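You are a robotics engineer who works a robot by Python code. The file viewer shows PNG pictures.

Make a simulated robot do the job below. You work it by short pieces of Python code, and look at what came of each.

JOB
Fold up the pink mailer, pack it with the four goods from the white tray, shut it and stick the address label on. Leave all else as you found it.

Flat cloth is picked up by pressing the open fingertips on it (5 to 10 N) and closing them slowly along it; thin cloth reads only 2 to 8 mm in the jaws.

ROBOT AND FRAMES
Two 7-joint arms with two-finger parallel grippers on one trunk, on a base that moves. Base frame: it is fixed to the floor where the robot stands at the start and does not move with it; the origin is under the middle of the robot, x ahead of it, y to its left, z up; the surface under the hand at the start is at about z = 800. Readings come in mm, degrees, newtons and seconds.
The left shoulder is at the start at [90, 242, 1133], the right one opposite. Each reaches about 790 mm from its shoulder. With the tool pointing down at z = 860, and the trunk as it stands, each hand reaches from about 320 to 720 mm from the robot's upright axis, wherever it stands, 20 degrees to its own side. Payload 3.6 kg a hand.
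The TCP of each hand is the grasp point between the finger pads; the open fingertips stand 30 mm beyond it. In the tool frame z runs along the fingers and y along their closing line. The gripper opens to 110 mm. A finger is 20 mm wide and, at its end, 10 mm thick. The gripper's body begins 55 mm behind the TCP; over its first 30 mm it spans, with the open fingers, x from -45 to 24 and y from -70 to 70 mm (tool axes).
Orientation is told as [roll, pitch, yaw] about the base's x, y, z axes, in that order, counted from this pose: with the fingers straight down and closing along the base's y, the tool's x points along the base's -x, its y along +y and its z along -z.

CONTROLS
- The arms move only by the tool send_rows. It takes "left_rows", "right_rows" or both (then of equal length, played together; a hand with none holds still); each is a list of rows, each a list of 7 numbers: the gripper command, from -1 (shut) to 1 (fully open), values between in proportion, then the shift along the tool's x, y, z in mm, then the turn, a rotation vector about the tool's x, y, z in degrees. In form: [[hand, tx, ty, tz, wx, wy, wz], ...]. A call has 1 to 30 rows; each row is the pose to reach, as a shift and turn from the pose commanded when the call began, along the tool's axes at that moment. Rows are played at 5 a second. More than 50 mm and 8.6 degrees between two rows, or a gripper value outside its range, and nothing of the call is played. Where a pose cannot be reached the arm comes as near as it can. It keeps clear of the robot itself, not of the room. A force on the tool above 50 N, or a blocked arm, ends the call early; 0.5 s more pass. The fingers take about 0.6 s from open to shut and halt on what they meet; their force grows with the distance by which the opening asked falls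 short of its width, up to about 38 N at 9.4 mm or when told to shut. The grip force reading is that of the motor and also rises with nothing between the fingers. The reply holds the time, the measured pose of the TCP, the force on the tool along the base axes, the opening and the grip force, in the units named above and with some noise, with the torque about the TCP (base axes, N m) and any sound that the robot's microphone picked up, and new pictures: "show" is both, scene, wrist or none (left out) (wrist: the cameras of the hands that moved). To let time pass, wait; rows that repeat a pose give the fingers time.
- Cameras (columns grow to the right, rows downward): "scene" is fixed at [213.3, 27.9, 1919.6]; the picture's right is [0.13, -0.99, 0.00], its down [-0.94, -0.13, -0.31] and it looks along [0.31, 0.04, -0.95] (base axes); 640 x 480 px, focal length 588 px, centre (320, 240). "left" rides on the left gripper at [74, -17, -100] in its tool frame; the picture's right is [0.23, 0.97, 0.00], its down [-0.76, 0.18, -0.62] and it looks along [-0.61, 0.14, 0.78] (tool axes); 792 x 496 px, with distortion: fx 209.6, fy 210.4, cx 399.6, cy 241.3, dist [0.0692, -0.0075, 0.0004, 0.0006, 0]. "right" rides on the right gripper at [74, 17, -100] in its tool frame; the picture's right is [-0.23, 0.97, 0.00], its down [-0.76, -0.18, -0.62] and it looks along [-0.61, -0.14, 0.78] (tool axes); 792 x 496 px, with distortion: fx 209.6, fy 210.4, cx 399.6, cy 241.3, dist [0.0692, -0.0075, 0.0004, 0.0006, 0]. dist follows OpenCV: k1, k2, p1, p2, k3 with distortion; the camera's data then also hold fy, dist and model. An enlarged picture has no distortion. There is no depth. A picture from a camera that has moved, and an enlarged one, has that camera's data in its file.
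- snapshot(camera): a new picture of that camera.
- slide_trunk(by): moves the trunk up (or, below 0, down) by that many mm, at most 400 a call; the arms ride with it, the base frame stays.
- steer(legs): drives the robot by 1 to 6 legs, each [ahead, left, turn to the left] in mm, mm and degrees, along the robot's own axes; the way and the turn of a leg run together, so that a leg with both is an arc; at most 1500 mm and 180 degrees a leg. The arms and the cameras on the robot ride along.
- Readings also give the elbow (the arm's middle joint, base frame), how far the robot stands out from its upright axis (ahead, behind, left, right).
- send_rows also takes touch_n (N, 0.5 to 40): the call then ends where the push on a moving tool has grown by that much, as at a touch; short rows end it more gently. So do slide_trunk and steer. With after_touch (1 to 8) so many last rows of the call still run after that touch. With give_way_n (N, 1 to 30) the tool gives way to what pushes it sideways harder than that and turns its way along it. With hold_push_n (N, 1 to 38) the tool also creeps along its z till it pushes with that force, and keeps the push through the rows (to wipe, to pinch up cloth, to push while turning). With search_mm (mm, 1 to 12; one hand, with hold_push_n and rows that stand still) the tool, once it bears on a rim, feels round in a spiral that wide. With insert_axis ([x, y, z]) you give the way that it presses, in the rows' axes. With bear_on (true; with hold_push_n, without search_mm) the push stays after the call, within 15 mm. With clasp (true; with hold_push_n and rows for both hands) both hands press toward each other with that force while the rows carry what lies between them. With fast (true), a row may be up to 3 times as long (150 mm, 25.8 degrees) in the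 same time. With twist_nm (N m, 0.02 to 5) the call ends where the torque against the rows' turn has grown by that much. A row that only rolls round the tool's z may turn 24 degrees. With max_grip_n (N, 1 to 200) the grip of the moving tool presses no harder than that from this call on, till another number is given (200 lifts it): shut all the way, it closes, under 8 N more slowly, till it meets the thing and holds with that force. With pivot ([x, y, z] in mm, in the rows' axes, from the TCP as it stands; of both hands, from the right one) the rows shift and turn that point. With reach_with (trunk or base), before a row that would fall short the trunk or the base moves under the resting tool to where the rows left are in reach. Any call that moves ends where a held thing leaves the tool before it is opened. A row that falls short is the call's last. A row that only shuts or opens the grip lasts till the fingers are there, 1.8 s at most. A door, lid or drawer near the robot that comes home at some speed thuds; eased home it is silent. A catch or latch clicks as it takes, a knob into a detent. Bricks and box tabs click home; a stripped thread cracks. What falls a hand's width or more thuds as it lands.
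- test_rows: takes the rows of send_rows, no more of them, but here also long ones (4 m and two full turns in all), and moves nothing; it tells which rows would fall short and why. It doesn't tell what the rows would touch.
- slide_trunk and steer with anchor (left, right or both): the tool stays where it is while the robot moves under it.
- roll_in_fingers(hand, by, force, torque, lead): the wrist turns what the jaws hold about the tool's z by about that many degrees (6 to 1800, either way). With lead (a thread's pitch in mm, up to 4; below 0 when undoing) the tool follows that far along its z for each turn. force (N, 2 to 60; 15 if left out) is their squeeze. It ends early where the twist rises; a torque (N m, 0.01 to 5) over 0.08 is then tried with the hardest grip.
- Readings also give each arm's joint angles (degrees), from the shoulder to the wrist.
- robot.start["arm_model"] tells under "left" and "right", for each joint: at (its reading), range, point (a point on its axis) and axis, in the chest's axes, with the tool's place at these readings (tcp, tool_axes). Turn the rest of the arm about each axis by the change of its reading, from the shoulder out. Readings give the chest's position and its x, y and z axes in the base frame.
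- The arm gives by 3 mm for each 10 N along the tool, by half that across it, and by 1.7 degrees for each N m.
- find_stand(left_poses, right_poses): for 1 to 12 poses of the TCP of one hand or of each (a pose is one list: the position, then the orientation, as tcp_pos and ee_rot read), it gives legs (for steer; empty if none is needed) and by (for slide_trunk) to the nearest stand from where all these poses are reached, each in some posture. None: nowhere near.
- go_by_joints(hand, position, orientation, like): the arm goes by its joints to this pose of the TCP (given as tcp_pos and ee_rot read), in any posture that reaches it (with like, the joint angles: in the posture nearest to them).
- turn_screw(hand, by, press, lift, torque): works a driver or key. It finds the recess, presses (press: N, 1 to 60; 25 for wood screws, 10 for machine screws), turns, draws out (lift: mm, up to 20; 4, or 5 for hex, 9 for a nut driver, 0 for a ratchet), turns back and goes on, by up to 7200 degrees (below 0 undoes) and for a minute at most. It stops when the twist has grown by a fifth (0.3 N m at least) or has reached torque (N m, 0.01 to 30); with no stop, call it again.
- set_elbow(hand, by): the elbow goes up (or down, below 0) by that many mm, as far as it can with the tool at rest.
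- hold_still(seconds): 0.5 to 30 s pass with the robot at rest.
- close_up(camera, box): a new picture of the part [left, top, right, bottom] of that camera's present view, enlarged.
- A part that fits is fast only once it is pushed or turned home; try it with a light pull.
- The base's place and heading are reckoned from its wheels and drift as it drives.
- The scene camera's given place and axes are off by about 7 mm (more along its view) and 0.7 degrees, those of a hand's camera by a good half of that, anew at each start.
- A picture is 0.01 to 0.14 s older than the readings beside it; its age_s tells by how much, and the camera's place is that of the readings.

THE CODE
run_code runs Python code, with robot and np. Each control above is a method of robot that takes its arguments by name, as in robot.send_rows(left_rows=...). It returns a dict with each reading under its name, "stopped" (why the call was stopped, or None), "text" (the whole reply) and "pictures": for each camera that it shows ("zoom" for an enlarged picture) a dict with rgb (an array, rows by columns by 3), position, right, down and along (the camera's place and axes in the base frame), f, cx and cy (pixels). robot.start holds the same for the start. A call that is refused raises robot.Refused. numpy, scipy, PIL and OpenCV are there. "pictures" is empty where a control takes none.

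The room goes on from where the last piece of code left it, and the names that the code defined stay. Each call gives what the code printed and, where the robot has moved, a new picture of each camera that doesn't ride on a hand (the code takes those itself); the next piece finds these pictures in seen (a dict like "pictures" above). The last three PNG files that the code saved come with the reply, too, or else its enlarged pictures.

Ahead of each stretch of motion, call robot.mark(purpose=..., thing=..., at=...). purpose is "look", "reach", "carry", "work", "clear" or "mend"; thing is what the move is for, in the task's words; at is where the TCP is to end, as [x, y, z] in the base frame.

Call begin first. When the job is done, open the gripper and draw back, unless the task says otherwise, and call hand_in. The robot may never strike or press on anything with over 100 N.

Request:
begin()

```text
The code runs in /workdir/runs/start0.
clock: 0.0
left_tcp_pos: [423.4, 196.7, 1018.7]
left_ee_rot: [0.1, 0.1, 0.2]
left_ft_force: [-0.8, 1.1, 0.3]
left_ft_torque: [-0.01, 0.01, 0.0]
left_opening: 109.8
left_grasp_force: 0.1
left_joint angles: [113.6, 51.5, -86.8, 126.9, 142.2, -117.5, 115.8]
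left_elbow: [302.5, 468.8, 1180.1]
right_tcp_pos: [448.7, -183.5, 1105.4]
right_ee_rot: [-0.4, -0.2, -0.1]
right_ft_force: [0.2, -0.3, -0.6]
right_ft_torque: [0.0, 0.01, 0.01]
right_opening: 110.2
right_grasp_force: 0.0
right_joint angles: [129.6, 44.9, -91.2, 114.0, -107.5, 122.3, -151.5]
right_elbow: [302.3, -439.7, 1248.4]
trunk travel left (down, up): [-250.0, 513.0]
robot x, y, heading: [-0.3, -0.7, -0.1]
stands out: [504.0, 270.0, 531.0, 503.0]
chest position: [95.5, -0.6, 1136.0]
chest axes: [[0.9761, 0.0, -0.2172], [0.0, 1.0, 0.0], [0.2172, 0.0, 0.9761]]
at 0 s; pictures: scene
```

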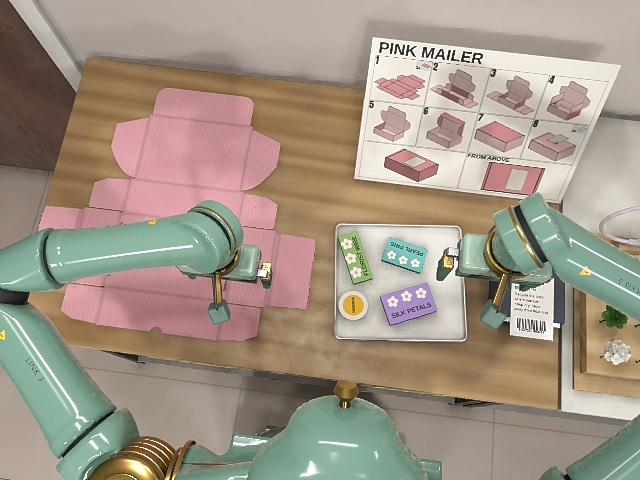

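```python
from PIL import Image
import cv2, json
def save(p,name):
    Image.fromarray(np.asarray(p['rgb']).astype(np.uint8)).save(name)
print(robot.start.keys())
r=robot.close_up(camera='scene',box=[350,30,630,210])
print(r['text'])
p=r['pictures']['zoom']; print({k:(v if k!='rgb' else v.shape) for k,v in p.items()})
save(p,'a.png')
r=robot.close_up(camera='scene',box=[360,50,500,155]); save(r['pictures']['zoom'],'b.png')
r=robot.close_up(camera='scene',box=[475,55,615,160]); save(r['pictures']['zoom'],'c.png')
print({k:(v if k!='rgb' else v.shape) for k,v in robot.start['pictures']['scene'].items()})
print(robot.start['arm_model'])
```

```text
dict_keys(['stopped', 'text', 'clock', 'left_tcp_pos', 'left_ee_rot', 'left_ft_force', 'left_ft_torque', 'left_opening', 'left_grasp_force', 'left_joint angles', 'left_elbow', 'right_tcp_pos', 'right_ee_rot', 'right_ft_force', 'right_ft_torque', 'right_opening', 'right_grasp_force', 'right_joint angles', 'right_elbow', 'trunk travel left (down, up)', 'robot x, y, heading', 'stands out', 'chest position', 'chest axes', 'pictures', 'arm_model'])
2.29 times; it has an f, cx and cy of its own
{'position': array([ 213.3,   27.9, 1919.6]), 'right': array([ 0.1345, -0.9909,  0.    ]), 'down': array([-0.9424, -0.1279, -0.3091]), 'along': array([ 0.3063,  0.0416, -0.951 ]), 'f': 1342.8, 'cx': -68.6, 'cy': 514.3, 'age_s': 0.039, 'rgb': (480, 640, 3)}
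{'position': array([ 213.3,   27.9, 1919.6]), 'right': array([ 0.1345, -0.9909,  0.    ]), 'down': array([-0.9424, -0.1279, -0.3091]), 'along': array([ 0.3063,  0.0416, -0.951 ]), 'f': 587.5, 'cx': 320.0, 'cy': 240.0, 'age_s': 0.039, 'rgb': (480, 640, 3)}
{'left': {'at': [113.59, 51.52, -86.79, 126.93, 142.23, -117.5, 115.77], 'range': [[-66.0, 170.0], [-23.0, 147.0], [-147.0, 147.0], [2.0, 144.0], [-164.0, 164.0], [-164.0, 164.0], [-172.0, 172.0]], 'point': [[-4.1, 173.7, -4.9], [-4.1, 241.7, -4.9], [48.7, 315.0, 19.6], [192.1, 467.8, 87.7], [236.5, 386.1, 113.9], [277.4, 196.7, 142.5], [290.4, 196.9, 89.0]], 'axis': [[0.0, -1.0, 0.0], [-0.42, 0.0, 0.9075], [-0.5647, -0.7828, -0.2613], [0.4591, -0.0348, -0.8877], [-0.209, 0.967, -0.146], [-0.8767, 0.3735, 0.303], [-0.2362, -0.0036, 0.9717]], 'slides': [False, False, False, False, False, False, False], 'tcp': [322.3, 197.4, -42.1], 'tool_axes': [[-0.9717, -0.0015, -0.2362], [-0.0023, 1.0, 0.0032], [0.2362, 0.0036, -0.9717]]}, 'right': {'at': [129.63, 44.91, -91.18, 114.0, -107.52, 122.31, -151.47], 'range': [[-66.0, 170.0], [-23.0, 147.0], [-147.0, 147.0], [2.0, 144.0], [-164.0, 164.0], [-164.0, 164.0], [-172.0, 172.0]], 'point': [[-4.1, -173.7, -4.9], [-4.1, -241.7, -4.9], [46.0, -307.8, 38.5], [178.9, -441.4, 152.7], [225.7, -365.7, 190.6], [280.9, -182.8, 233.5], [294.2, -183.1, 180.1]], 'axis': [[0.0, -1.0, 0.0], [0.6544, 0.0, -0.7562], [0.5355, -0.706, 0.4634], [-0.6433, 0.0145, 0.7655], [0.2821, 0.934, 0.2193], [-0.279, 0.7582, -0.5894], [0.2409, -0.0062, -0.9705]], 'slides': [False, False, False, False, False, False, False], 'tcp': [326.7, -183.9, 49.1], 'tool_axes': [[-0.9706, 0.0012, -0.2409], [0.0026, 1.0, -0.0057], [0.2409, -0.0062, -0.9705]]}}
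at 0 s; pictures: a.png, b.png, c.png
```

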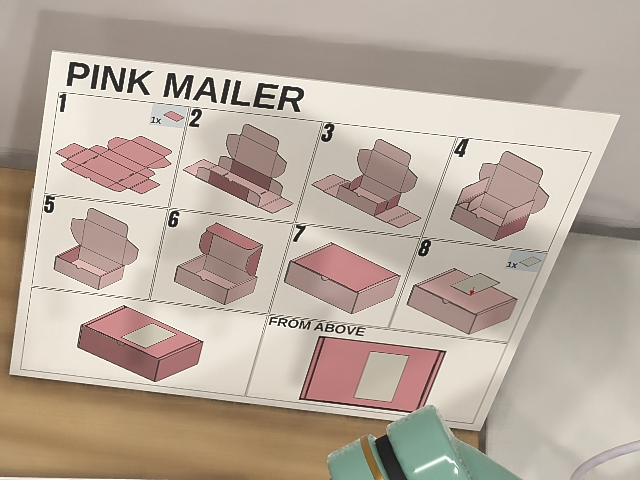

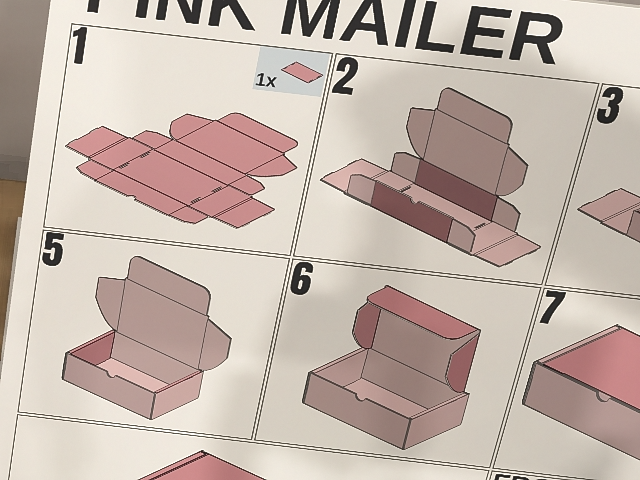

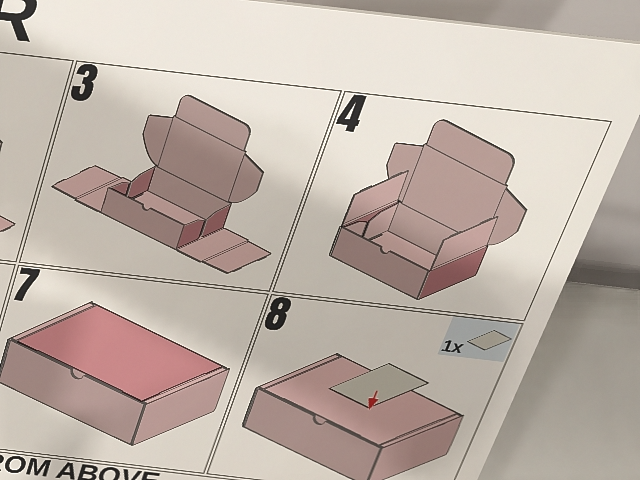

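```python
def zoom(box,name,cam='scene'):
    r=robot.close_up(camera=cam,box=box); p=r['pictures']['zoom']; save(p,name); return p
z1=zoom([30,70,330,350],'a.png')
z2=zoom([320,200,580,360],'b.png')
z3=zoom([370,135,560,205],'c.png')
```

```text
at 0 s; pictures: a.png, b.png, c.png
```

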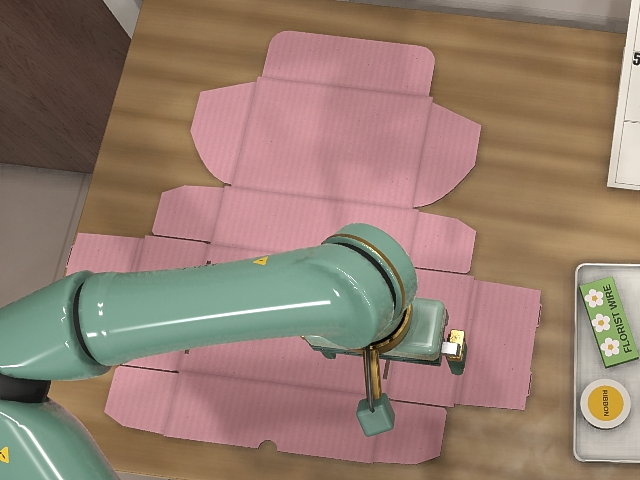

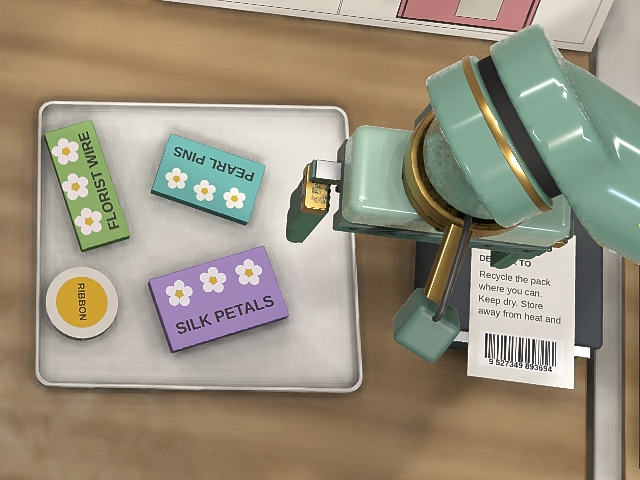

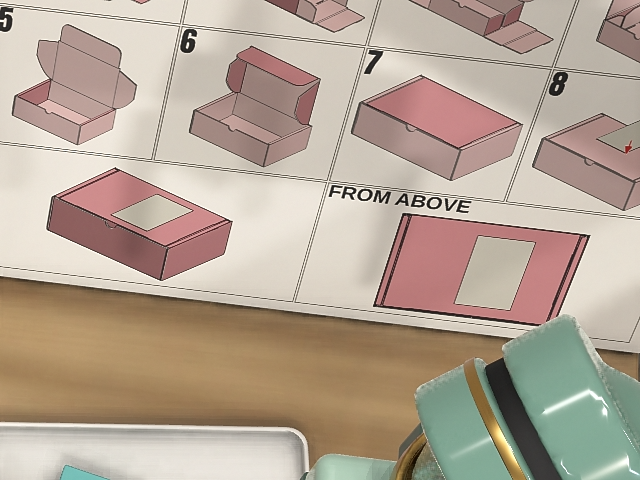

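```python
L0=robot.snapshot(camera='left')['pictures']['left']; save(L0,'a.png')
R0=robot.snapshot(camera='right')['pictures']['right']; save(R0,'b.png')
S0=robot.snapshot(camera='scene')['pictures']['scene']
print({k:(v if k!='rgb' else v.shape) for k,v in L0.items()})
```

```text
{'position': array([ 348.9,  179.9, 1119.6]), 'right': array([-0.2283,  0.9736,  0.003 ]), 'down': array([0.7633, 0.1771, 0.6213]), 'along': array([ 0.6044,  0.1441, -0.7836]), 'f': 209.6, 'cx': 399.6, 'cy': 241.3, 'fy': 210.4, 'dist': array([ 0.0692, -0.0075,  0.0004,  0.0006,  0.    ]), 'model': 'radial', 'age_s': 0.044, 'rgb': (496, 792, 3)}
at 0 s; pictures: a.png, b.png
```

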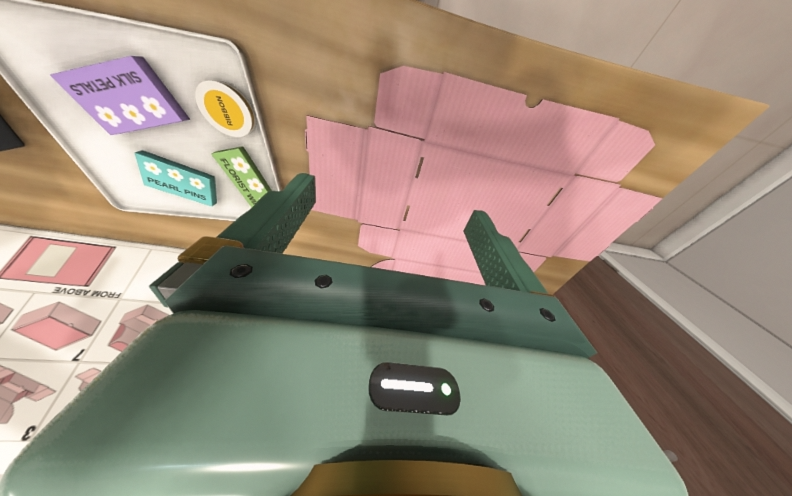

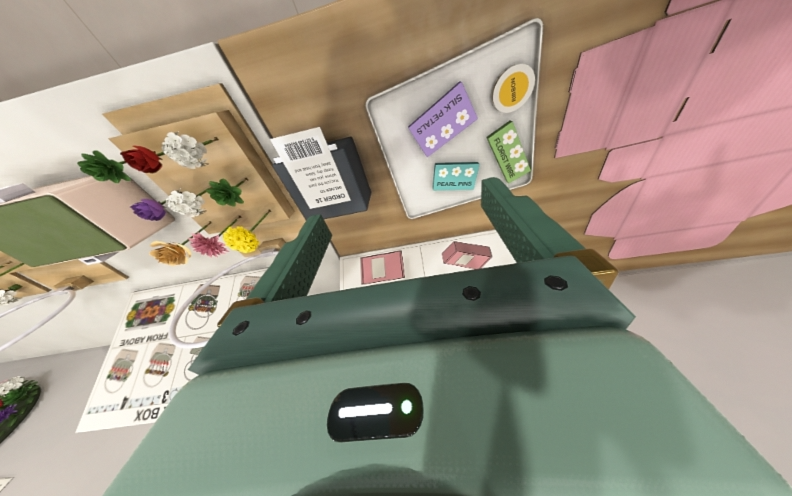

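```python
def proj(p,P):
    P=np.asarray(P,float); d=P-p['position']
    x=d@p['right']; y=d@p['down']; z=d@p['along']
    z=np.where(z>1e-6,z,np.nan)
    a=x/z;b=y/z
    if 'dist' in p and p['dist'] is not None:
        k1,k2,p1,p2,k3=p['dist']; r2=a*a+b*b
        r2=np.where(r2>6,np.nan,r2)
        rad=1+k1*r2+k2*r2*r2+k3*r2**3
        a,b=a*rad+2*p1*a*b+p2*(r2+2*a*a), b*rad+p1*(r2+2*b*b)+2*p2*a*b
    return np.stack([p['cx']+p['f']*a,p['cy']+p.get('fy',p['f'])*b],-1)
def ray(p,uv):
    u,v=uv
    a=(u-p['cx'])/p['f']; b=(v-p['cy'])/p.get('fy',p['f'])
    if 'dist' in p and p['dist'] is not None:
        k1,k2,p1,p2,k3=p['dist']; a0,b0=a,b
        for i in range(30):
            r2=a*a+b*b; rad=1+k1*r2+k2*r2*r2+k3*r2**3
            a,b=(a0-(2*p1*a*b+p2*(r2+2*a*a)))/rad,(b0-(p1*(r2+2*b*b)+2*p2*a*b))/rad
    d=a*p['right']+b*p['down']+p['along']
    return d/np.linalg.norm(d)
def onz(p,uv,z):
    d=ray(p,uv); o=p['position']; return o+d*(z-o[2])/d[2]
def tri(obs):
    A=np.zeros((3,3));b=np.zeros(3)
    for p,uv in obs:
        d=ray(p,uv);M=np.eye(3)-np.outer(d,d);A+=M;b+=M@p['position']
    X=np.linalg.solve(A,b)
    res=[np.linalg.norm(np.cross(X-p['position'],ray(p,uv))) for p,uv in obs]
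    return X,np.round(res,1)
def ortho(p,xr,yr,z,s=1.5,grid=50,name=None):
    # picture: up=+x, left=+y
    H=int((xr[1]-xr[0])*s);W=int((yr[1]-yr[0])*s)
    X=xr[1]-(np.arange(H)+.5)/s; Y=yr[1]-(np.arange(W)+.5)/s
    P=np.stack(np.broadcast_arrays(X[:,None],Y[None,:],z),-1)
    uv=np.nan_to_num(proj(p,P),nan=-10).astype(np.float32)-0.5
    im=cv2.remap(np.asarray(p['rgb']).astype(np.uint8),uv[...,0],uv[...,1],cv2.INTER_CUBIC)
    if grid:
        for x in range(int(np.ceil(xr[0]/grid))*grid,int(xr[1]),grid):
            v=int((xr[1]-x)*s); cv2.line(im,(0,v),(12,v),(255,255,0),1); cv2.putText(im,str(x),(14,v+4),0,0.4,(0,0,255),1)
            for y in range(int(np.ceil(yr[0]/grid))*grid,int(yr[1]),grid):
                u=int((yr[1]-y)*s); cv2.drawMarker(im,(u,v),(0,0,255),cv2.MARKER_CROSS,5,1)
        for y in range(int(np.ceil(yr[0]/grid))*grid,int(yr[1]),grid):
            u=int((yr[1]-y)*s); cv2.putText(im,str(y),(u-12,12),0,0.4,(0,0,255),1)
    if name: Image.fromarray(im).save(name)
    return im
ortho(z1,(300,950),(0,700),801,1.4,name='a.png')
ortho(L0,(300,950),(0,700),801,1.4,name='b.png')
ortho(R0,(300,950),(-450,400),801,1.2,name='c.png');
```

```text
at 0 s; pictures: a.png, b.png, c.png
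```

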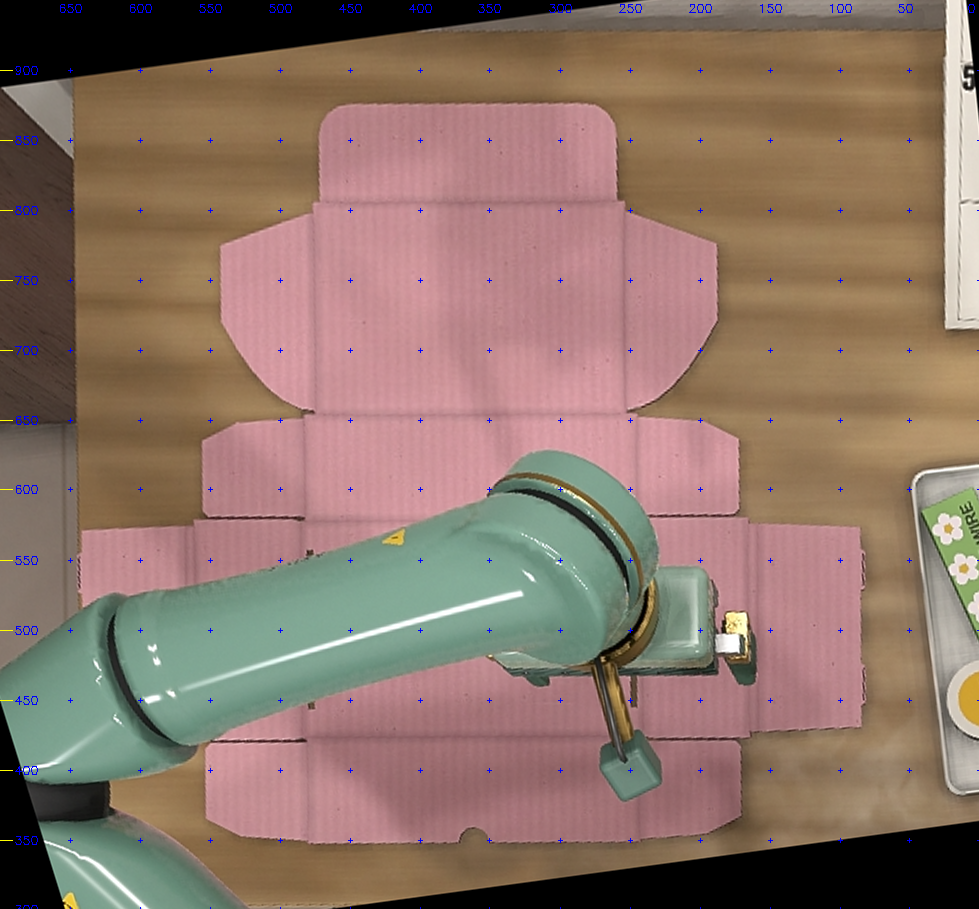

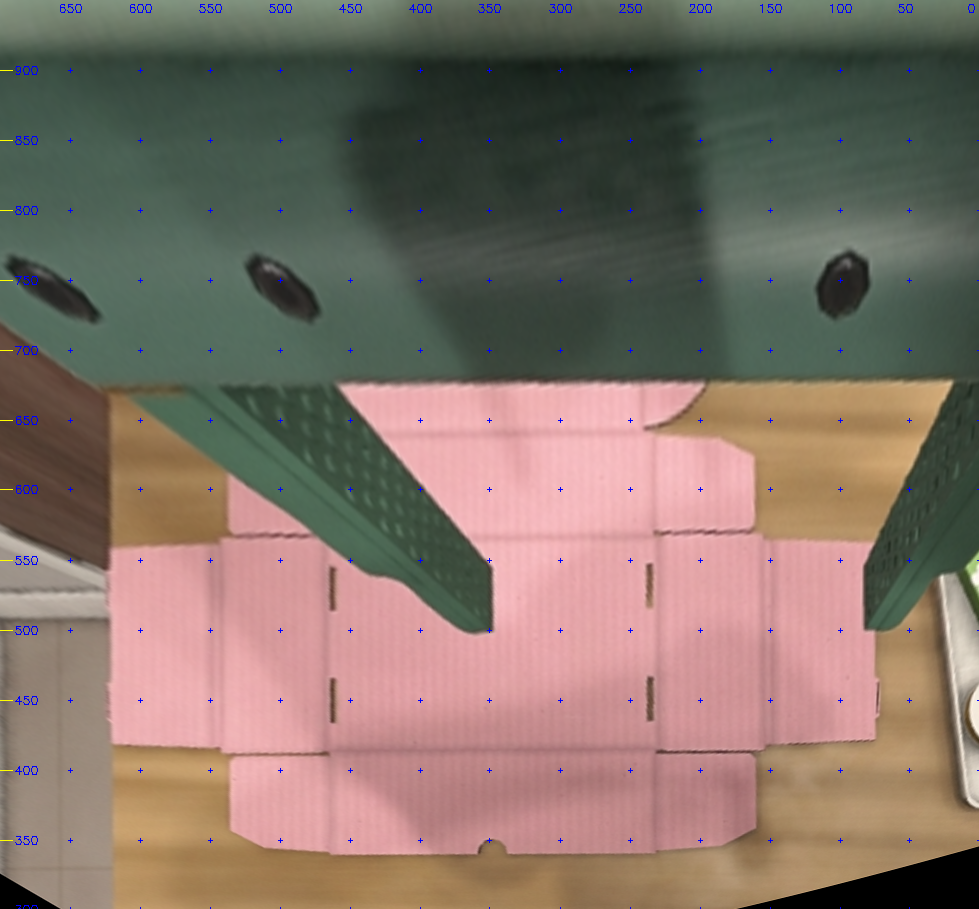

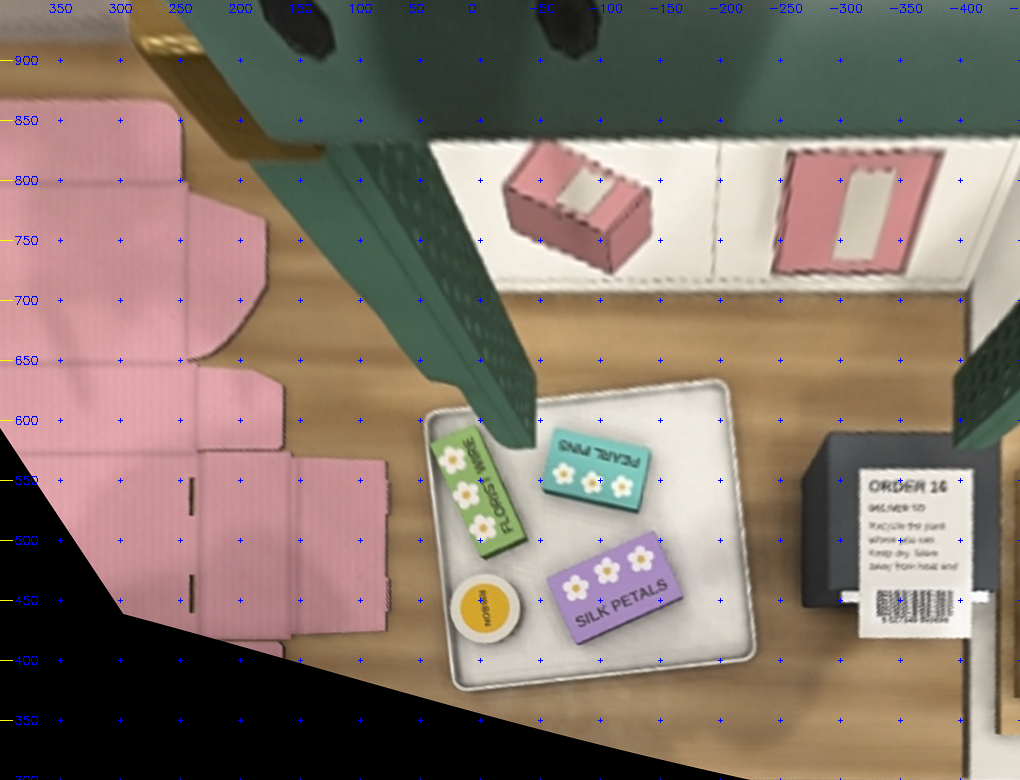

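```python
zl1=zoom([290,50,490,250],'a.png','left')
zl2=zoom([490,70,690,270],'b.png','left')
zr1=zoom([540,20,792,270],'c.png','right')
```

```text
at 0 s; pictures: a.png, b.png, c.png
```

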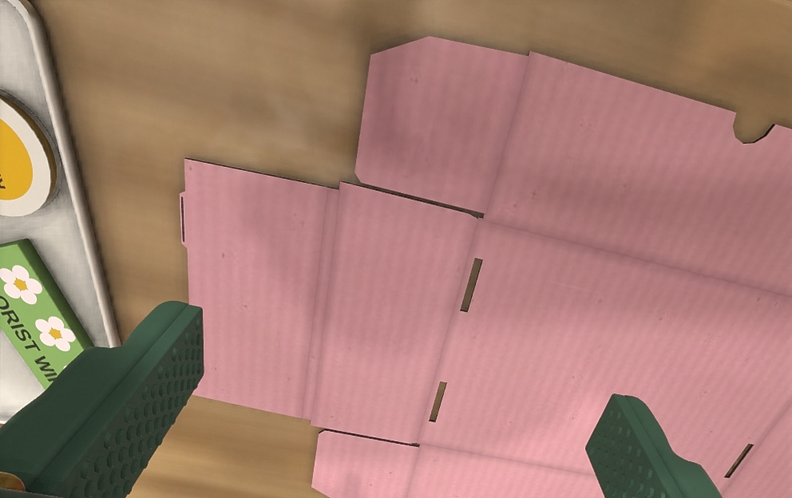

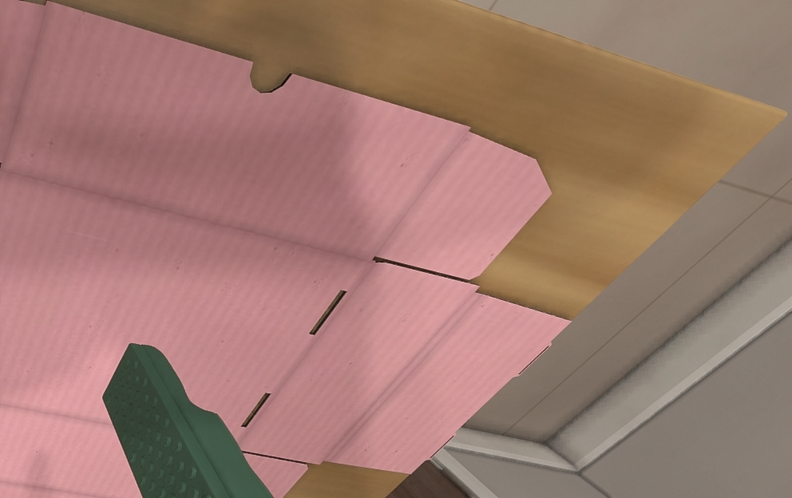

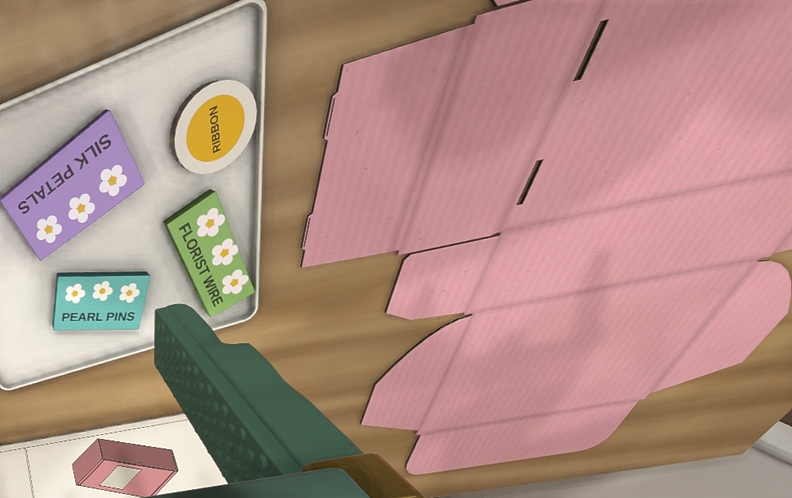

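```python
zr2=zoom([250,105,390,235],'a.png','right')
zr3=zoom([390,50,560,205],'b.png','right')
zl3=zoom([30,30,300,230],'c.png','left')
```

```text
at 0 s; pictures: a.png, b.png, c.png
```

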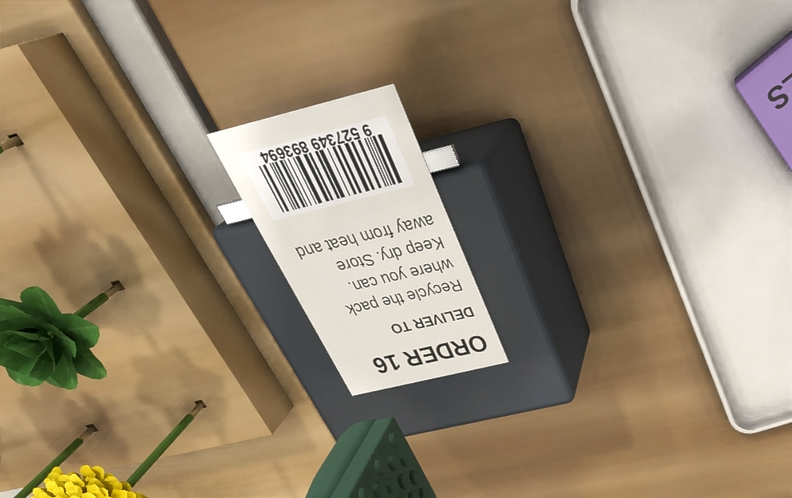

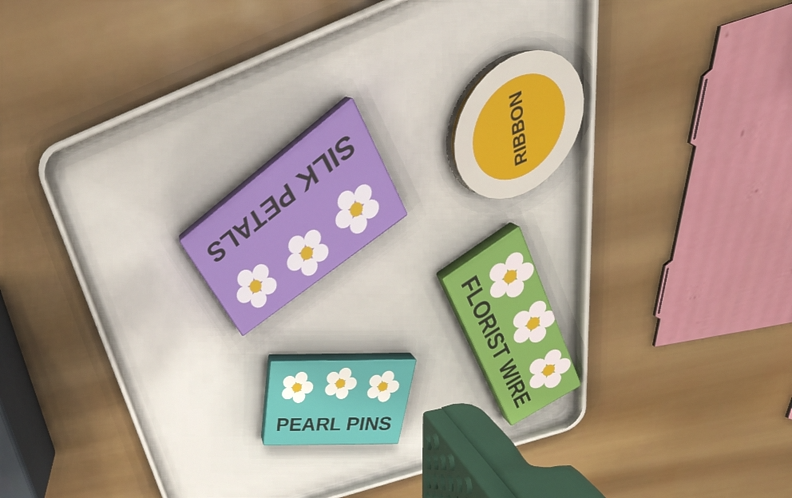

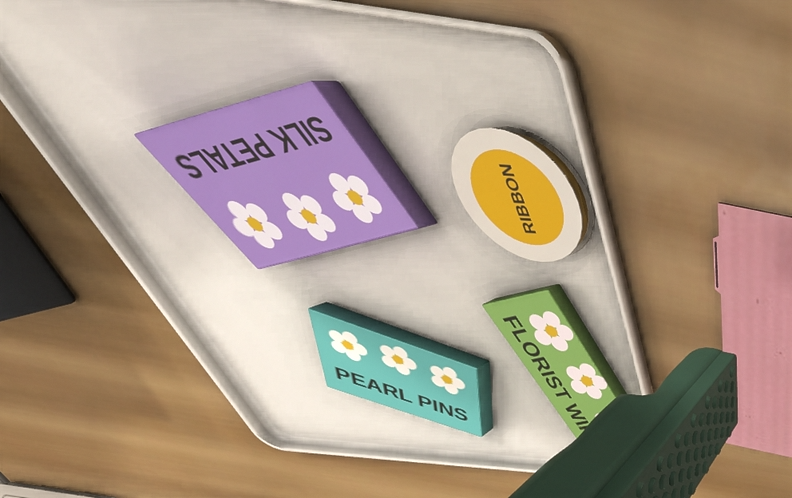

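```python
za=zoom([290,100,400,230],'a.png','left')
zb=zoom([545,40,655,170],'b.png','right')
zc=zoom([235,220,342,345],'c.png','scene')
for p in (za,zb,zc): print(p['rgb'].shape,p['f'])
```

```text
(498, 792, 3) 829.4
(498, 792, 3) 861.6
(480, 640, 3) 2255.9
at 0 s; pictures: a.png, b.png, c.png
```

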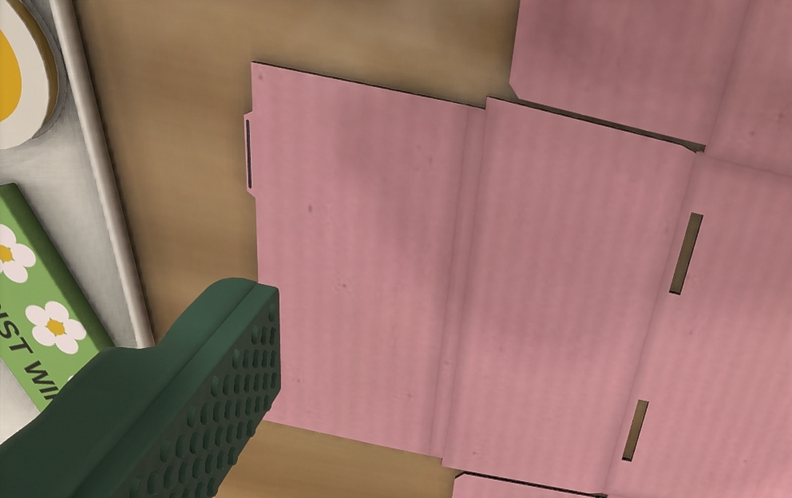

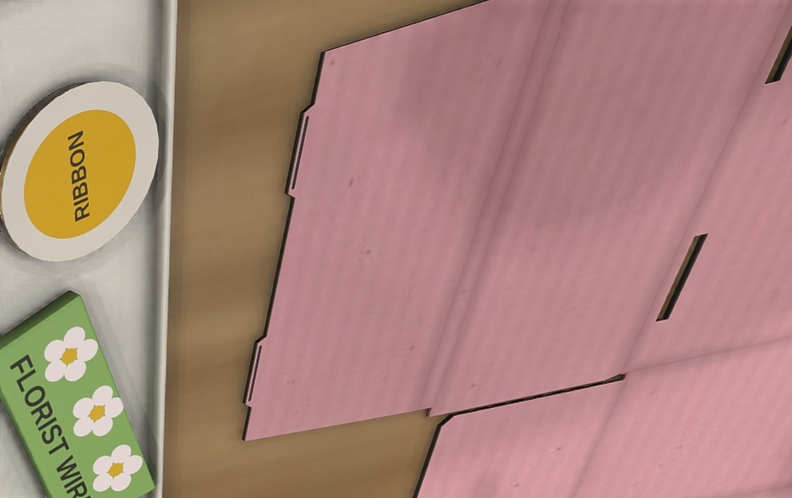

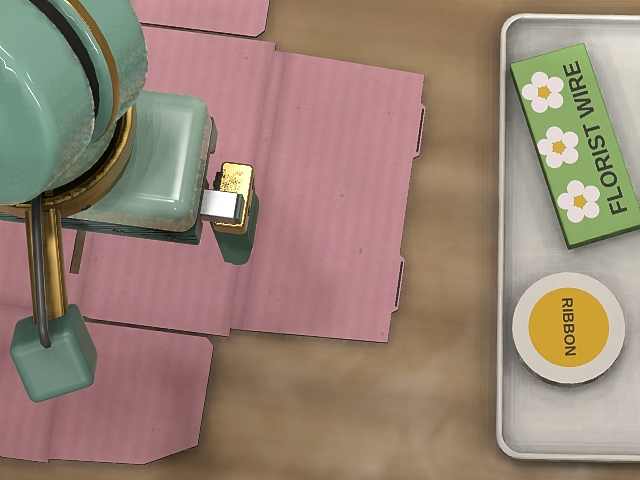

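```python
from scipy.spatial.transform import Rotation as Rot
from scipy.optimize import least_squares
cam_of={id(z1):'s',id(z2):'s',id(zc):'s',id(zl1):'l',id(zl2):'l',id(zl3):'l',id(za):'l',id(zr1):'r',id(zr2):'r',id(zr3):'r',id(zb):'r'}
pts={
'Rin_near':[(za,(252,63)),(zb,(325,52)),(zc,(387,342))],
'Rin_far':[(zb,(246,440)),(zc,(423,74))],
'Rout_near':[(za,(487,98)),(zr1,(477,17)),(zc,(229,335))],
'Rout_far':[(za,(442,466)),(zb,(431,416)),(zc,(276,42))],
'speck1':[(za,(310,209)),(zb,(351,182))],
'speck2':[(za,(344,286)),(zb,(368,252)),(zc,(342,196))],
'slotRn_n':[(za,(697,214)),(zr1,(605,21)),(zc,(74,273))],
'slotRn_f':[(za,(675,294)),(zr1,(578,80))],
'slotRf_n':[(za,(643,401)),(zb,(701,235))],
'slotRf_f':[(za,(627,460)),(zb,(662,320))],
'fw_R':[(zl1,(530,52)),(zc,(47,462))],
'fw_L':[(zl2,(470,126)),(z1,(164,436))],
'earFL_a':[(zl2,(551,193)),(z1,(105,412))],
'earFL_b':[(zl2,(536,159)),(z1,(121,428))],
'earFR_a':[(zl1,(371,55)),(zc,(198,446))],
'earFR_b':[(zl1,(429,37)),(zc,(145,464))],
'earBR_a':[(zl1,(312,489)),(zr1,(388,312)),(z1,(476,232))],
'Lin_far':[(zl2,(411,473)),(z1,(78,233))],
'dustR_a':[(zr1,(363,424)),(z1,(481,125))],
'lidR':[(zr1,(415,431)),(z1,(433,97))],
'lidL':[(zr1,(647,398)),(z1,(258,77))],
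'silk1':[(z2,(180,293)),(zr3,(357,209)),(zl3,(355,197))],
'silk2':[(z2,(213,279)),(zr3,(307,253)),(zl3,(309,216))],
'silk3':[(z2,(249,272)),(zr3,(256,286)),(zl3,(254,224))],
'pin1':[(z2,(177,178)),(zr3,(383,386)),(zl3,(447,380))],
'pin2':[(z2,(204,190)),(zr3,(341,383)),(zl3,(398,360))],
'pin3':[(z2,(234,198)),(zr3,(297,387)),(zl3,(347,345))],
'wire1':[(z2,(89,221)),(zr3,(511,275)),(zl3,(551,331))],
'wire2':[(z2,(76,186)),(zr3,(533,323)),(zl3,(587,380))],
'wire3':[(z2,(65,151)),(zr3,(549,370))],
'lab_nl':[(z2,(467,375)),(zr2,(394,84))],
'lab_nr':[(z2,(574,389)),(zr2,(208,133))],
}
def corr(p,c):
    q=dict(p); R=Rot.from_rotvec(np.radians(c[3:])).as_matrix()
    q['position']=p['position']+c[:3]
    for k in('right','down','along'): q[k]=R@p[k]
    return q
names=list(pts)
X0=np.array([tri(pts[n])[0] for n in names])
sig={'s':[5,5,8,.5,.5,.5],'l':[3,3,3,.3,.3,.3],'r':[3,3,3,.3,.3,.3]}
def res(v):
    C={'s':v[:6],'l':v[6:12],'r':v[12:18]};X=v[18:].reshape(-1,3);o=[]
    for n,x in zip(names,X):
        for p,uv in pts[n]: o+=list((proj(corr(p,C[cam_of[id(p)]]),x)-uv)/1.0)
    for k in C:o+=list(C[k]/sig[k])
    return np.array(o)
sol=least_squares(res,np.r_[np.zeros(18),X0.ravel()],loss='soft_l1')
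v=sol.x;C0={'s':v[:6],'l':v[6:12],'r':v[12:18]}
np.set_printoptions(precision=1,suppress=True,linewidth=150)
print({k:np.round(c,2).tolist() for k,c in C0.items()}, np.sqrt(np.mean(sol.fun**2)))
for n,x,x0 in zip(names,v[18:].reshape(-1,3),X0): print(n,x,x0)
```

```text
{'s': [0.68, -2.27, -4.54, -0.24, 0.43, -0.16], 'l': [0.91, 2.43, 0.75, 0.11, -0.01, -0.1], 'r': [-1.2, -1.24, -0.17, -0.21, -0.12, 0.26]} 0.3835845481133809
Rin_near [423.   77.  798.7] [425.   79.4 804.6]
Rin_far [564.7  78.1 798.7] [575.7  87.8 785.9]
Rout_near [416.  156.  798.1] [418.4 157.9 803.3]
Rout_far [571.4 156.7 799.3] [575.8 159.8 798.2]
speck1 [467.5  96.7 799.4] [466.3  95.6 804.8]
speck2 [494.7 110.2 799.3] [497.1 112.6 802.2]
slotRn_n [437.1 238.7 798.1] [440.2 241.4 799.5]
slotRn_f [468.8 239.  798.5] [467.6 235.4 804.8]
slotRf_n [518.3 238.6 798.6] [516.6 235.4 803.8]
slotRf_f [550.1 239.3 798. ] [548.3 236.3 802.7]
fw_R [341.8 234.9 796.8] [341.6 224.6 870.5]
fw_L [340.4 470.  798.1] [344.3 485.7 779.2]
earFL_a [358.2 541.9 798.6] [362.5 560.2 780. ]
earFL_b [345.4 522.  794.4] [348.4 538.9 776. ]
earFR_a [359.7 162.6 795.7] [357.8 163.1 860.9]
earFR_b [347.3 187.4 795. ] [346.4 183.9 870.2]
earBR_a [626.4 163.9 800.7] [631.7 167.3 798.5]
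Lin_far [562.7 630.9 796.6] [577.4 657.7 773.2]
dustR_a [764.2 178.9 800.7] [781.5 191.4 787.3]
lidR [795.8 245.1 794.7] [814.  259.2 781.3]
lidL [793.6 464.2 798.9] [808.9 480.8 790.5]
silk1 [455.6 -85.4 815.1] [457.4 -81.8 820.6]
silk2 [ 469.8 -110.4  814.9] [ 471.5 -106.5  820.3]
silk3 [ 479.3 -137.4  815.5] [ 480.9 -133.4  820.8]
pin1 [548.3 -74.7 812.9] [550.3 -71.8 816.2]
pin2 [541.2 -97.5 813.2] [543.  -94.2 816.8]
pin3 [ 537.9 -121.7  813.2] [ 539.6 -118.2  817.1]
wire1 [503.8  -9.7 813.3] [505.8  -6.9 817.2]
wire2 [531.    3.9 812.4] [533.3   6.5 815.3]
wire3 [559.6  15.6 811.7] [571.4  24.3 796.3]
lab_nl [ 410.3 -289.4  878.1] [ 402.5 -258.8  956.7]
lab_nr [ 410.4 -366.3  874.9] [ 410.4 -348.3  903.9]
at 0 s; pictures: none, as the robot has not moved
```

```python
zoom([0,300,320,480],'a.png');zoom([200,330,520,480],'b.png');zoom([190,200,300,330],'c.png');
print([m for m in dir(robot) if not m.startswith('_')])
```

```text
['Refused', 'start']
at 0 s; pictures: a.png, b.png, c.png
```

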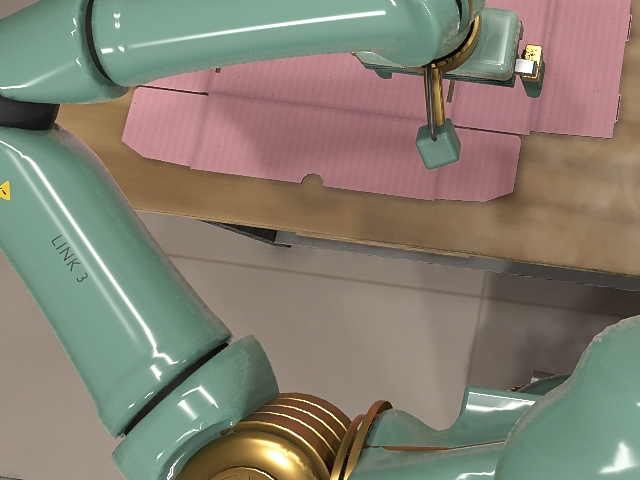

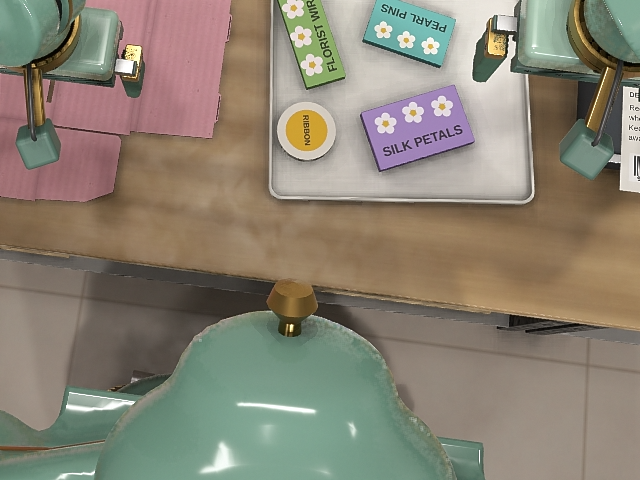

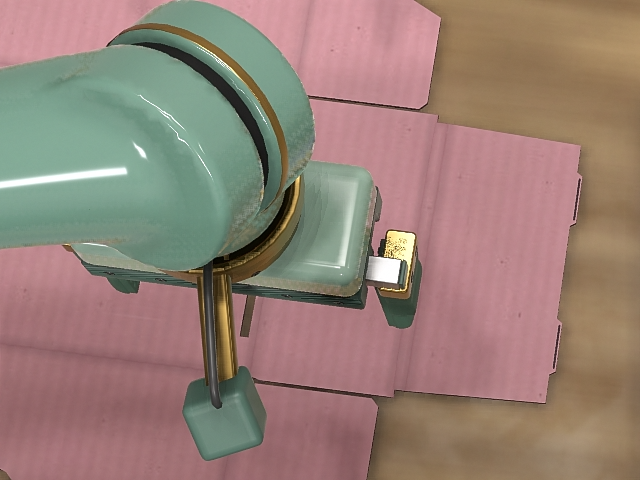

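```python
for uv in [(0,162),(55,170)]: print('door',onz(S0,uv,0))
for uv in [(600,250),(660,262),(720,215),(790,180),(640,290),(790,420),(700,60),(600,20)]: print('L',uv,onz(L0,uv,0))
for uv in [(765,105),(440,8)]: print('table',onz(corr(L0,C0['l']),uv,797))
zoom([250,160,340,250],'a.png','left');zoom([450,195,560,300],'b.png','left');zoom([425,230,485,300],'c.png');
```

```text
door [ 968.9 1290.    -0. ]
door [ 964.9 1085.8    0. ]
L (600, 250) [ 980.7 1710.5    0. ]
L (660, 262) [ 984.8 2158.4    0. ]
L (720, 215) [ 615.7 2113.     0. ]
L (790, 180) [ 389.  2200.6    0. ]
L (640, 290) [1257.6 2296.     0. ]
L (790, 420) [3149.  6684.6    0. ]
L (700, 60) [ 102.7 1295.2    0. ]
L (600, 20) [ 82.4 848.4   0. ]
table [298.1 622.7 797. ]
table [297.8 213.7 797. ]
at 0 s; pictures: a.png, b.png, c.png
```

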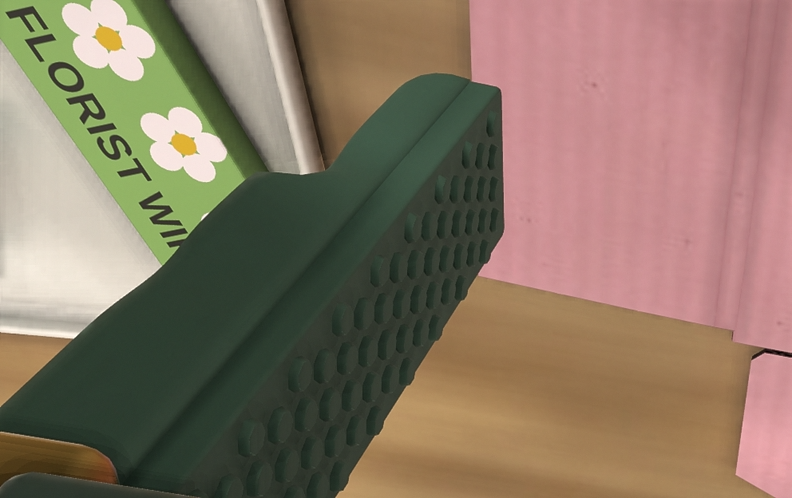

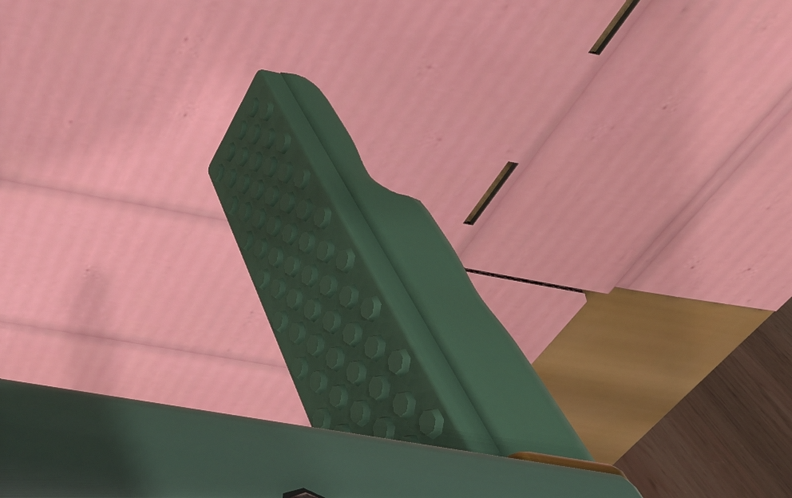

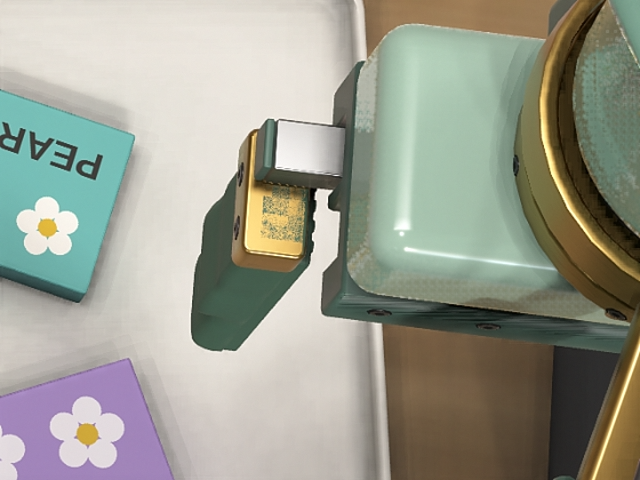

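```python
from scipy.spatial.transform import Slerp
Rz0=np.diag([-1.,1,-1])
def Rm(rpy): return Rot.from_euler('xyz',rpy,degrees=True).as_matrix()@Rz0
def rpy(R): return Rot.from_matrix(R@Rz0.T).as_euler('xyz',degrees=True)
def rot(ax,deg):
    ax={'x':[1,0,0],'y':[0,1,0],'z':[0,0,1]}.get(ax,ax) if isinstance(ax,str) else ax
    ax=np.asarray(ax,float); return Rot.from_rotvec(ax/np.linalg.norm(ax)*np.radians(deg)).as_matrix()
def G(op): return float(np.clip(op/55.-1,-1,1))
A=lambda *a: np.array(a,float)
last=robot.start
cmd={}
def sync(h,r=None,op=None):
    r=r or last
    cmd[h]=[np.array(r[h+'_tcp_pos'],float),Rm(r[h+'_ee_rot']),op if op is not None else (cmd[h][2] if h in cmd else 110.)]
def rep(r,hands=('left','right')):
    print('t',r['clock'],'stopped:',r['stopped'])
    for h in hands:
        print(' ',h,np.array(r[h+'_tcp_pos']),np.array(r[h+'_ee_rot']),'F',np.array(r[h+'_ft_force']),'T',r[h+'_ft_torque'],'op',r[h+'_opening'],'gf',r[h+'_grasp_force'],'J',np.round(r[h+'_joint angles']).astype(int),'el',np.round(r[h+'_elbow']).astype(int))
    for k in r:
        if 'sound' in k or 'mean' in k or 'short' in k: print('  ',k,r[k])
def angd(Ra,Rb): return np.degrees(np.linalg.norm(Rot.from_matrix(Ra.T@Rb).as_rotvec()))
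def lerp(a,b,t):
    rv=Rot.from_matrix(a[1].T@b[1]).as_rotvec()
    return [a[0]+(b[0]-a[0])*t,a[1]@Rot.from_rotvec(rv*t).as_matrix(),a[2]+(b[2]-a[2])*t]
def path(h,wps,step=35,astep=7.5,n=None,start=None,smooth=0):
    """poses at even pace through the waypoints [p,R,opening]"""
    P=[start or cmd[h]]+[[np.array(w[0],float),w[1],float(w[2])] for w in wps]
    c=[max(np.linalg.norm(b[0]-a[0])/step,angd(a[1],b[1])/astep,abs(b[2]-a[2])/40,1e-3) for a,b in zip(P,P[1:])]
    cs=np.r_[0,np.cumsum(c)]; n=n or max(1,int(np.ceil(cs[-1]-1e-6))); out=[]
    for s in np.linspace(0,cs[-1],n+1)[1:]:
        i=min(np.searchsorted(cs,s-1e-9)-1,len(c)-1); i=max(i,0)
        out.append(lerp(P[i],P[i+1],(s-cs[i])/c[i]))
    for k in range(smooth):
        Q=[P[0]]+out
        out=[[.25*Q[i-1][0]+.5*Q[i][0]+.25*Q[i+1][0],Q[i][1],Q[i][2]] for i in range(1,len(Q)-1)]+[out[-1]]
    return out
def torows(h,poses):
    p0,R0_,_=cmd[h]
    return [[G(o)]+[float(x) for x in R0_.T@(p-p0)]+[float(x) for x in np.degrees(Rot.from_matrix(R0_.T@R).as_rotvec())] for p,R,o in poses]
def pad(l,r):
    if l and r:
        n=max(len(l),len(r)); l=l+[l[-1]]*(n-len(l)); r=r+[r[-1]]*(n-len(r))
    return l,r
def test(l=None,r=None):
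    l,r=pad(l,r); kw={}
    if l: kw['left_rows']=torows('left',l)
    if r: kw['right_rows']=torows('right',r)
    t=robot.test_rows(**kw); print(t['text']); return t
def play(l=None,r=None,quiet=False,**kw):
    global last
    l,r=pad(l,r); n=len(l or r)
    for i in range(0,n,30):
        k=dict(kw); part={}
        for h,ps in(('left',l),('right',r)):
            if ps: part[h]=ps[i:i+30]; k[h+'_rows']=torows(h,part[h])
        last=robot.send_rows(**k)
        for h in part:
            e=part[h][-1]
            if last['stopped'] or 'hold_push_n' in kw or 'give_way_n' in kw: sync(h,last,e[2])
            else: cmd[h]=[e[0].copy(),e[1].copy(),e[2]]
        extra=[x for x in last['text'].split('\n') if not any(x.startswith(y) for y in('left_','right_','clock','trunk travel','robot x','stands out','chest'))]
        if extra: print(' | '.join(extra))
        if last['stopped']: break
    if not quiet: rep(last)
    return last
def snap(cam,name=None):
    p=robot.snapshot(camera=cam)['pictures'][cam]
    if name: save(p,name)
    return p
robot.mark(purpose='reach',thing='pink mailer',at=[423,527,1019])
last=robot.steer(legs=[[0,330,0]])
print(last['text'])
sync('left');sync('right')
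print({k:(v if k!='rgb' else v.shape) for k,v in last['pictures']['scene'].items()})
L1=snap('left','a.png');R1=snap('right','b.png')
```

```text
clock: 2.4
left_tcp_pos: [422.4, 531.5, 1017.9]
left_ee_rot: [0.2, 0.2, 0.2]
left_ft_force: [0.2, -0.3, -0.5]
left_ft_torque: [0.0, -0.01, 0.0]
left_opening: 109.8
left_grasp_force: 0.0
left_joint angles: [113.4, 51.7, -86.8, 127.0, 142.1, -117.5, 115.6]
left_elbow: [303.7, 806.3, 1179.8]
right_tcp_pos: [449.1, 146.9, 1104.9]
right_ee_rot: [-0.4, -0.2, -0.1]
right_ft_force: [-0.2, -0.7, -0.3]
right_ft_torque: [0.02, 0.02, -0.01]
right_opening: 110.2
right_grasp_force: 0.1
right_joint angles: [129.7, 45.1, -91.3, 114.2, -107.7, 122.3, -151.5]
right_elbow: [302.9, -109.4, 1247.2]
trunk travel left (down, up): [-250.0, 513.0]
robot x, y, heading: [2.2, 333.0, 0.4]
stands out: [503.0, 270.0, 531.0, 505.0]
chest position: [96.9, 332.1, 1136.8]
chest axes: [[0.9761, 0.0008, -0.2172], [-0.0007, 1.0, 0.0007], [0.2172, -0.0005, 0.9761]]
{'position': array([ 213.3,   27.9, 1919.6]), 'right': array([ 0.1, -1. ,  0. ]), 'down': array([-0.9, -0.1, -0.3]), 'along': array([ 0.3,  0. , -1. ]), 'f': 587.5, 'cx': 320.0, 'cy': 240.0, 'age_s': 0.042, 'rgb': (480, 640, 3)}
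at 2 s; pictures: scene, a.png, b.png
```

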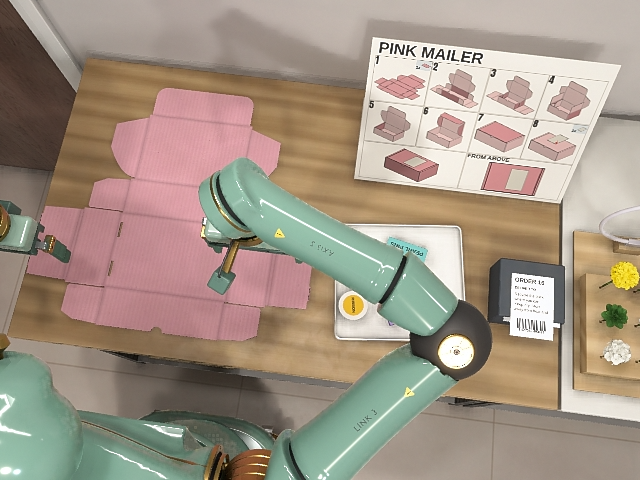

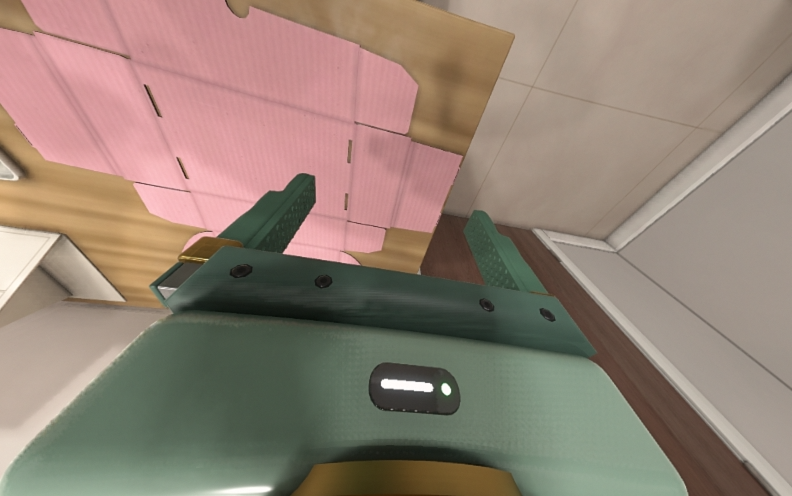

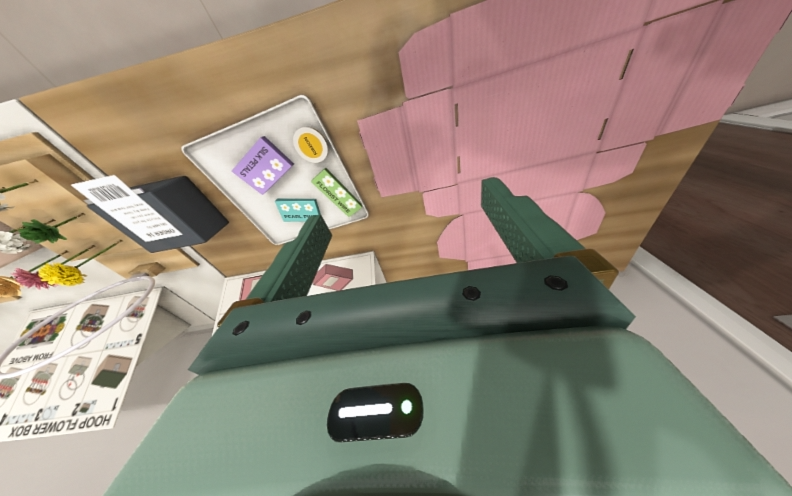

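```python
def tipPose(pt,R,op,off=(0,0,30)):
    "pose that puts the tool point off at pt"
    return [np.asarray(pt,float)-R@np.asarray(off,float),R,op]
ortho(corr(L1,C0['l']),(300,700),(50,650),798.5,1.6,name='a.png')
ortho(corr(R1,C0['r']),(300,700),(50,650),798.5,1.6,name='b.png')
RA=Rm([0,0,0])
for yaw in (90,-90):
    RB=rot('y',-2)@Rm([0,0,yaw])
    s=1 if yaw>0 else -1
    pB=tipPose([335,270,825],RB,110,(0,55*s,30))
    print(yaw,pB[0],RB[:,1],RB[:,2])
    t=test([tipPose([500,420,830],RA,70)],[pB])
print(t.keys())
```

```text
90 [388.9 270.  856.9] [-1.  0. -0.] [ 0.  0. -1.]
right hand would fall short: row 1 (row 1: joint 7 at its end (1 is at the shoulder); short by 85.0 mm and 28.0 degrees; another posture of the arm reaches the last pose; with reach_with the robot looks for a place from which the rows are in reach)
-90 [388.9 270.  856.9] [1. 0. 0.] [ 0.  0. -1.]
every row is in reach
dict_keys(['stopped', 'text', 'every row is in reach', 'pictures'])
at 2 s; pictures: scene, a.png, b.png
```

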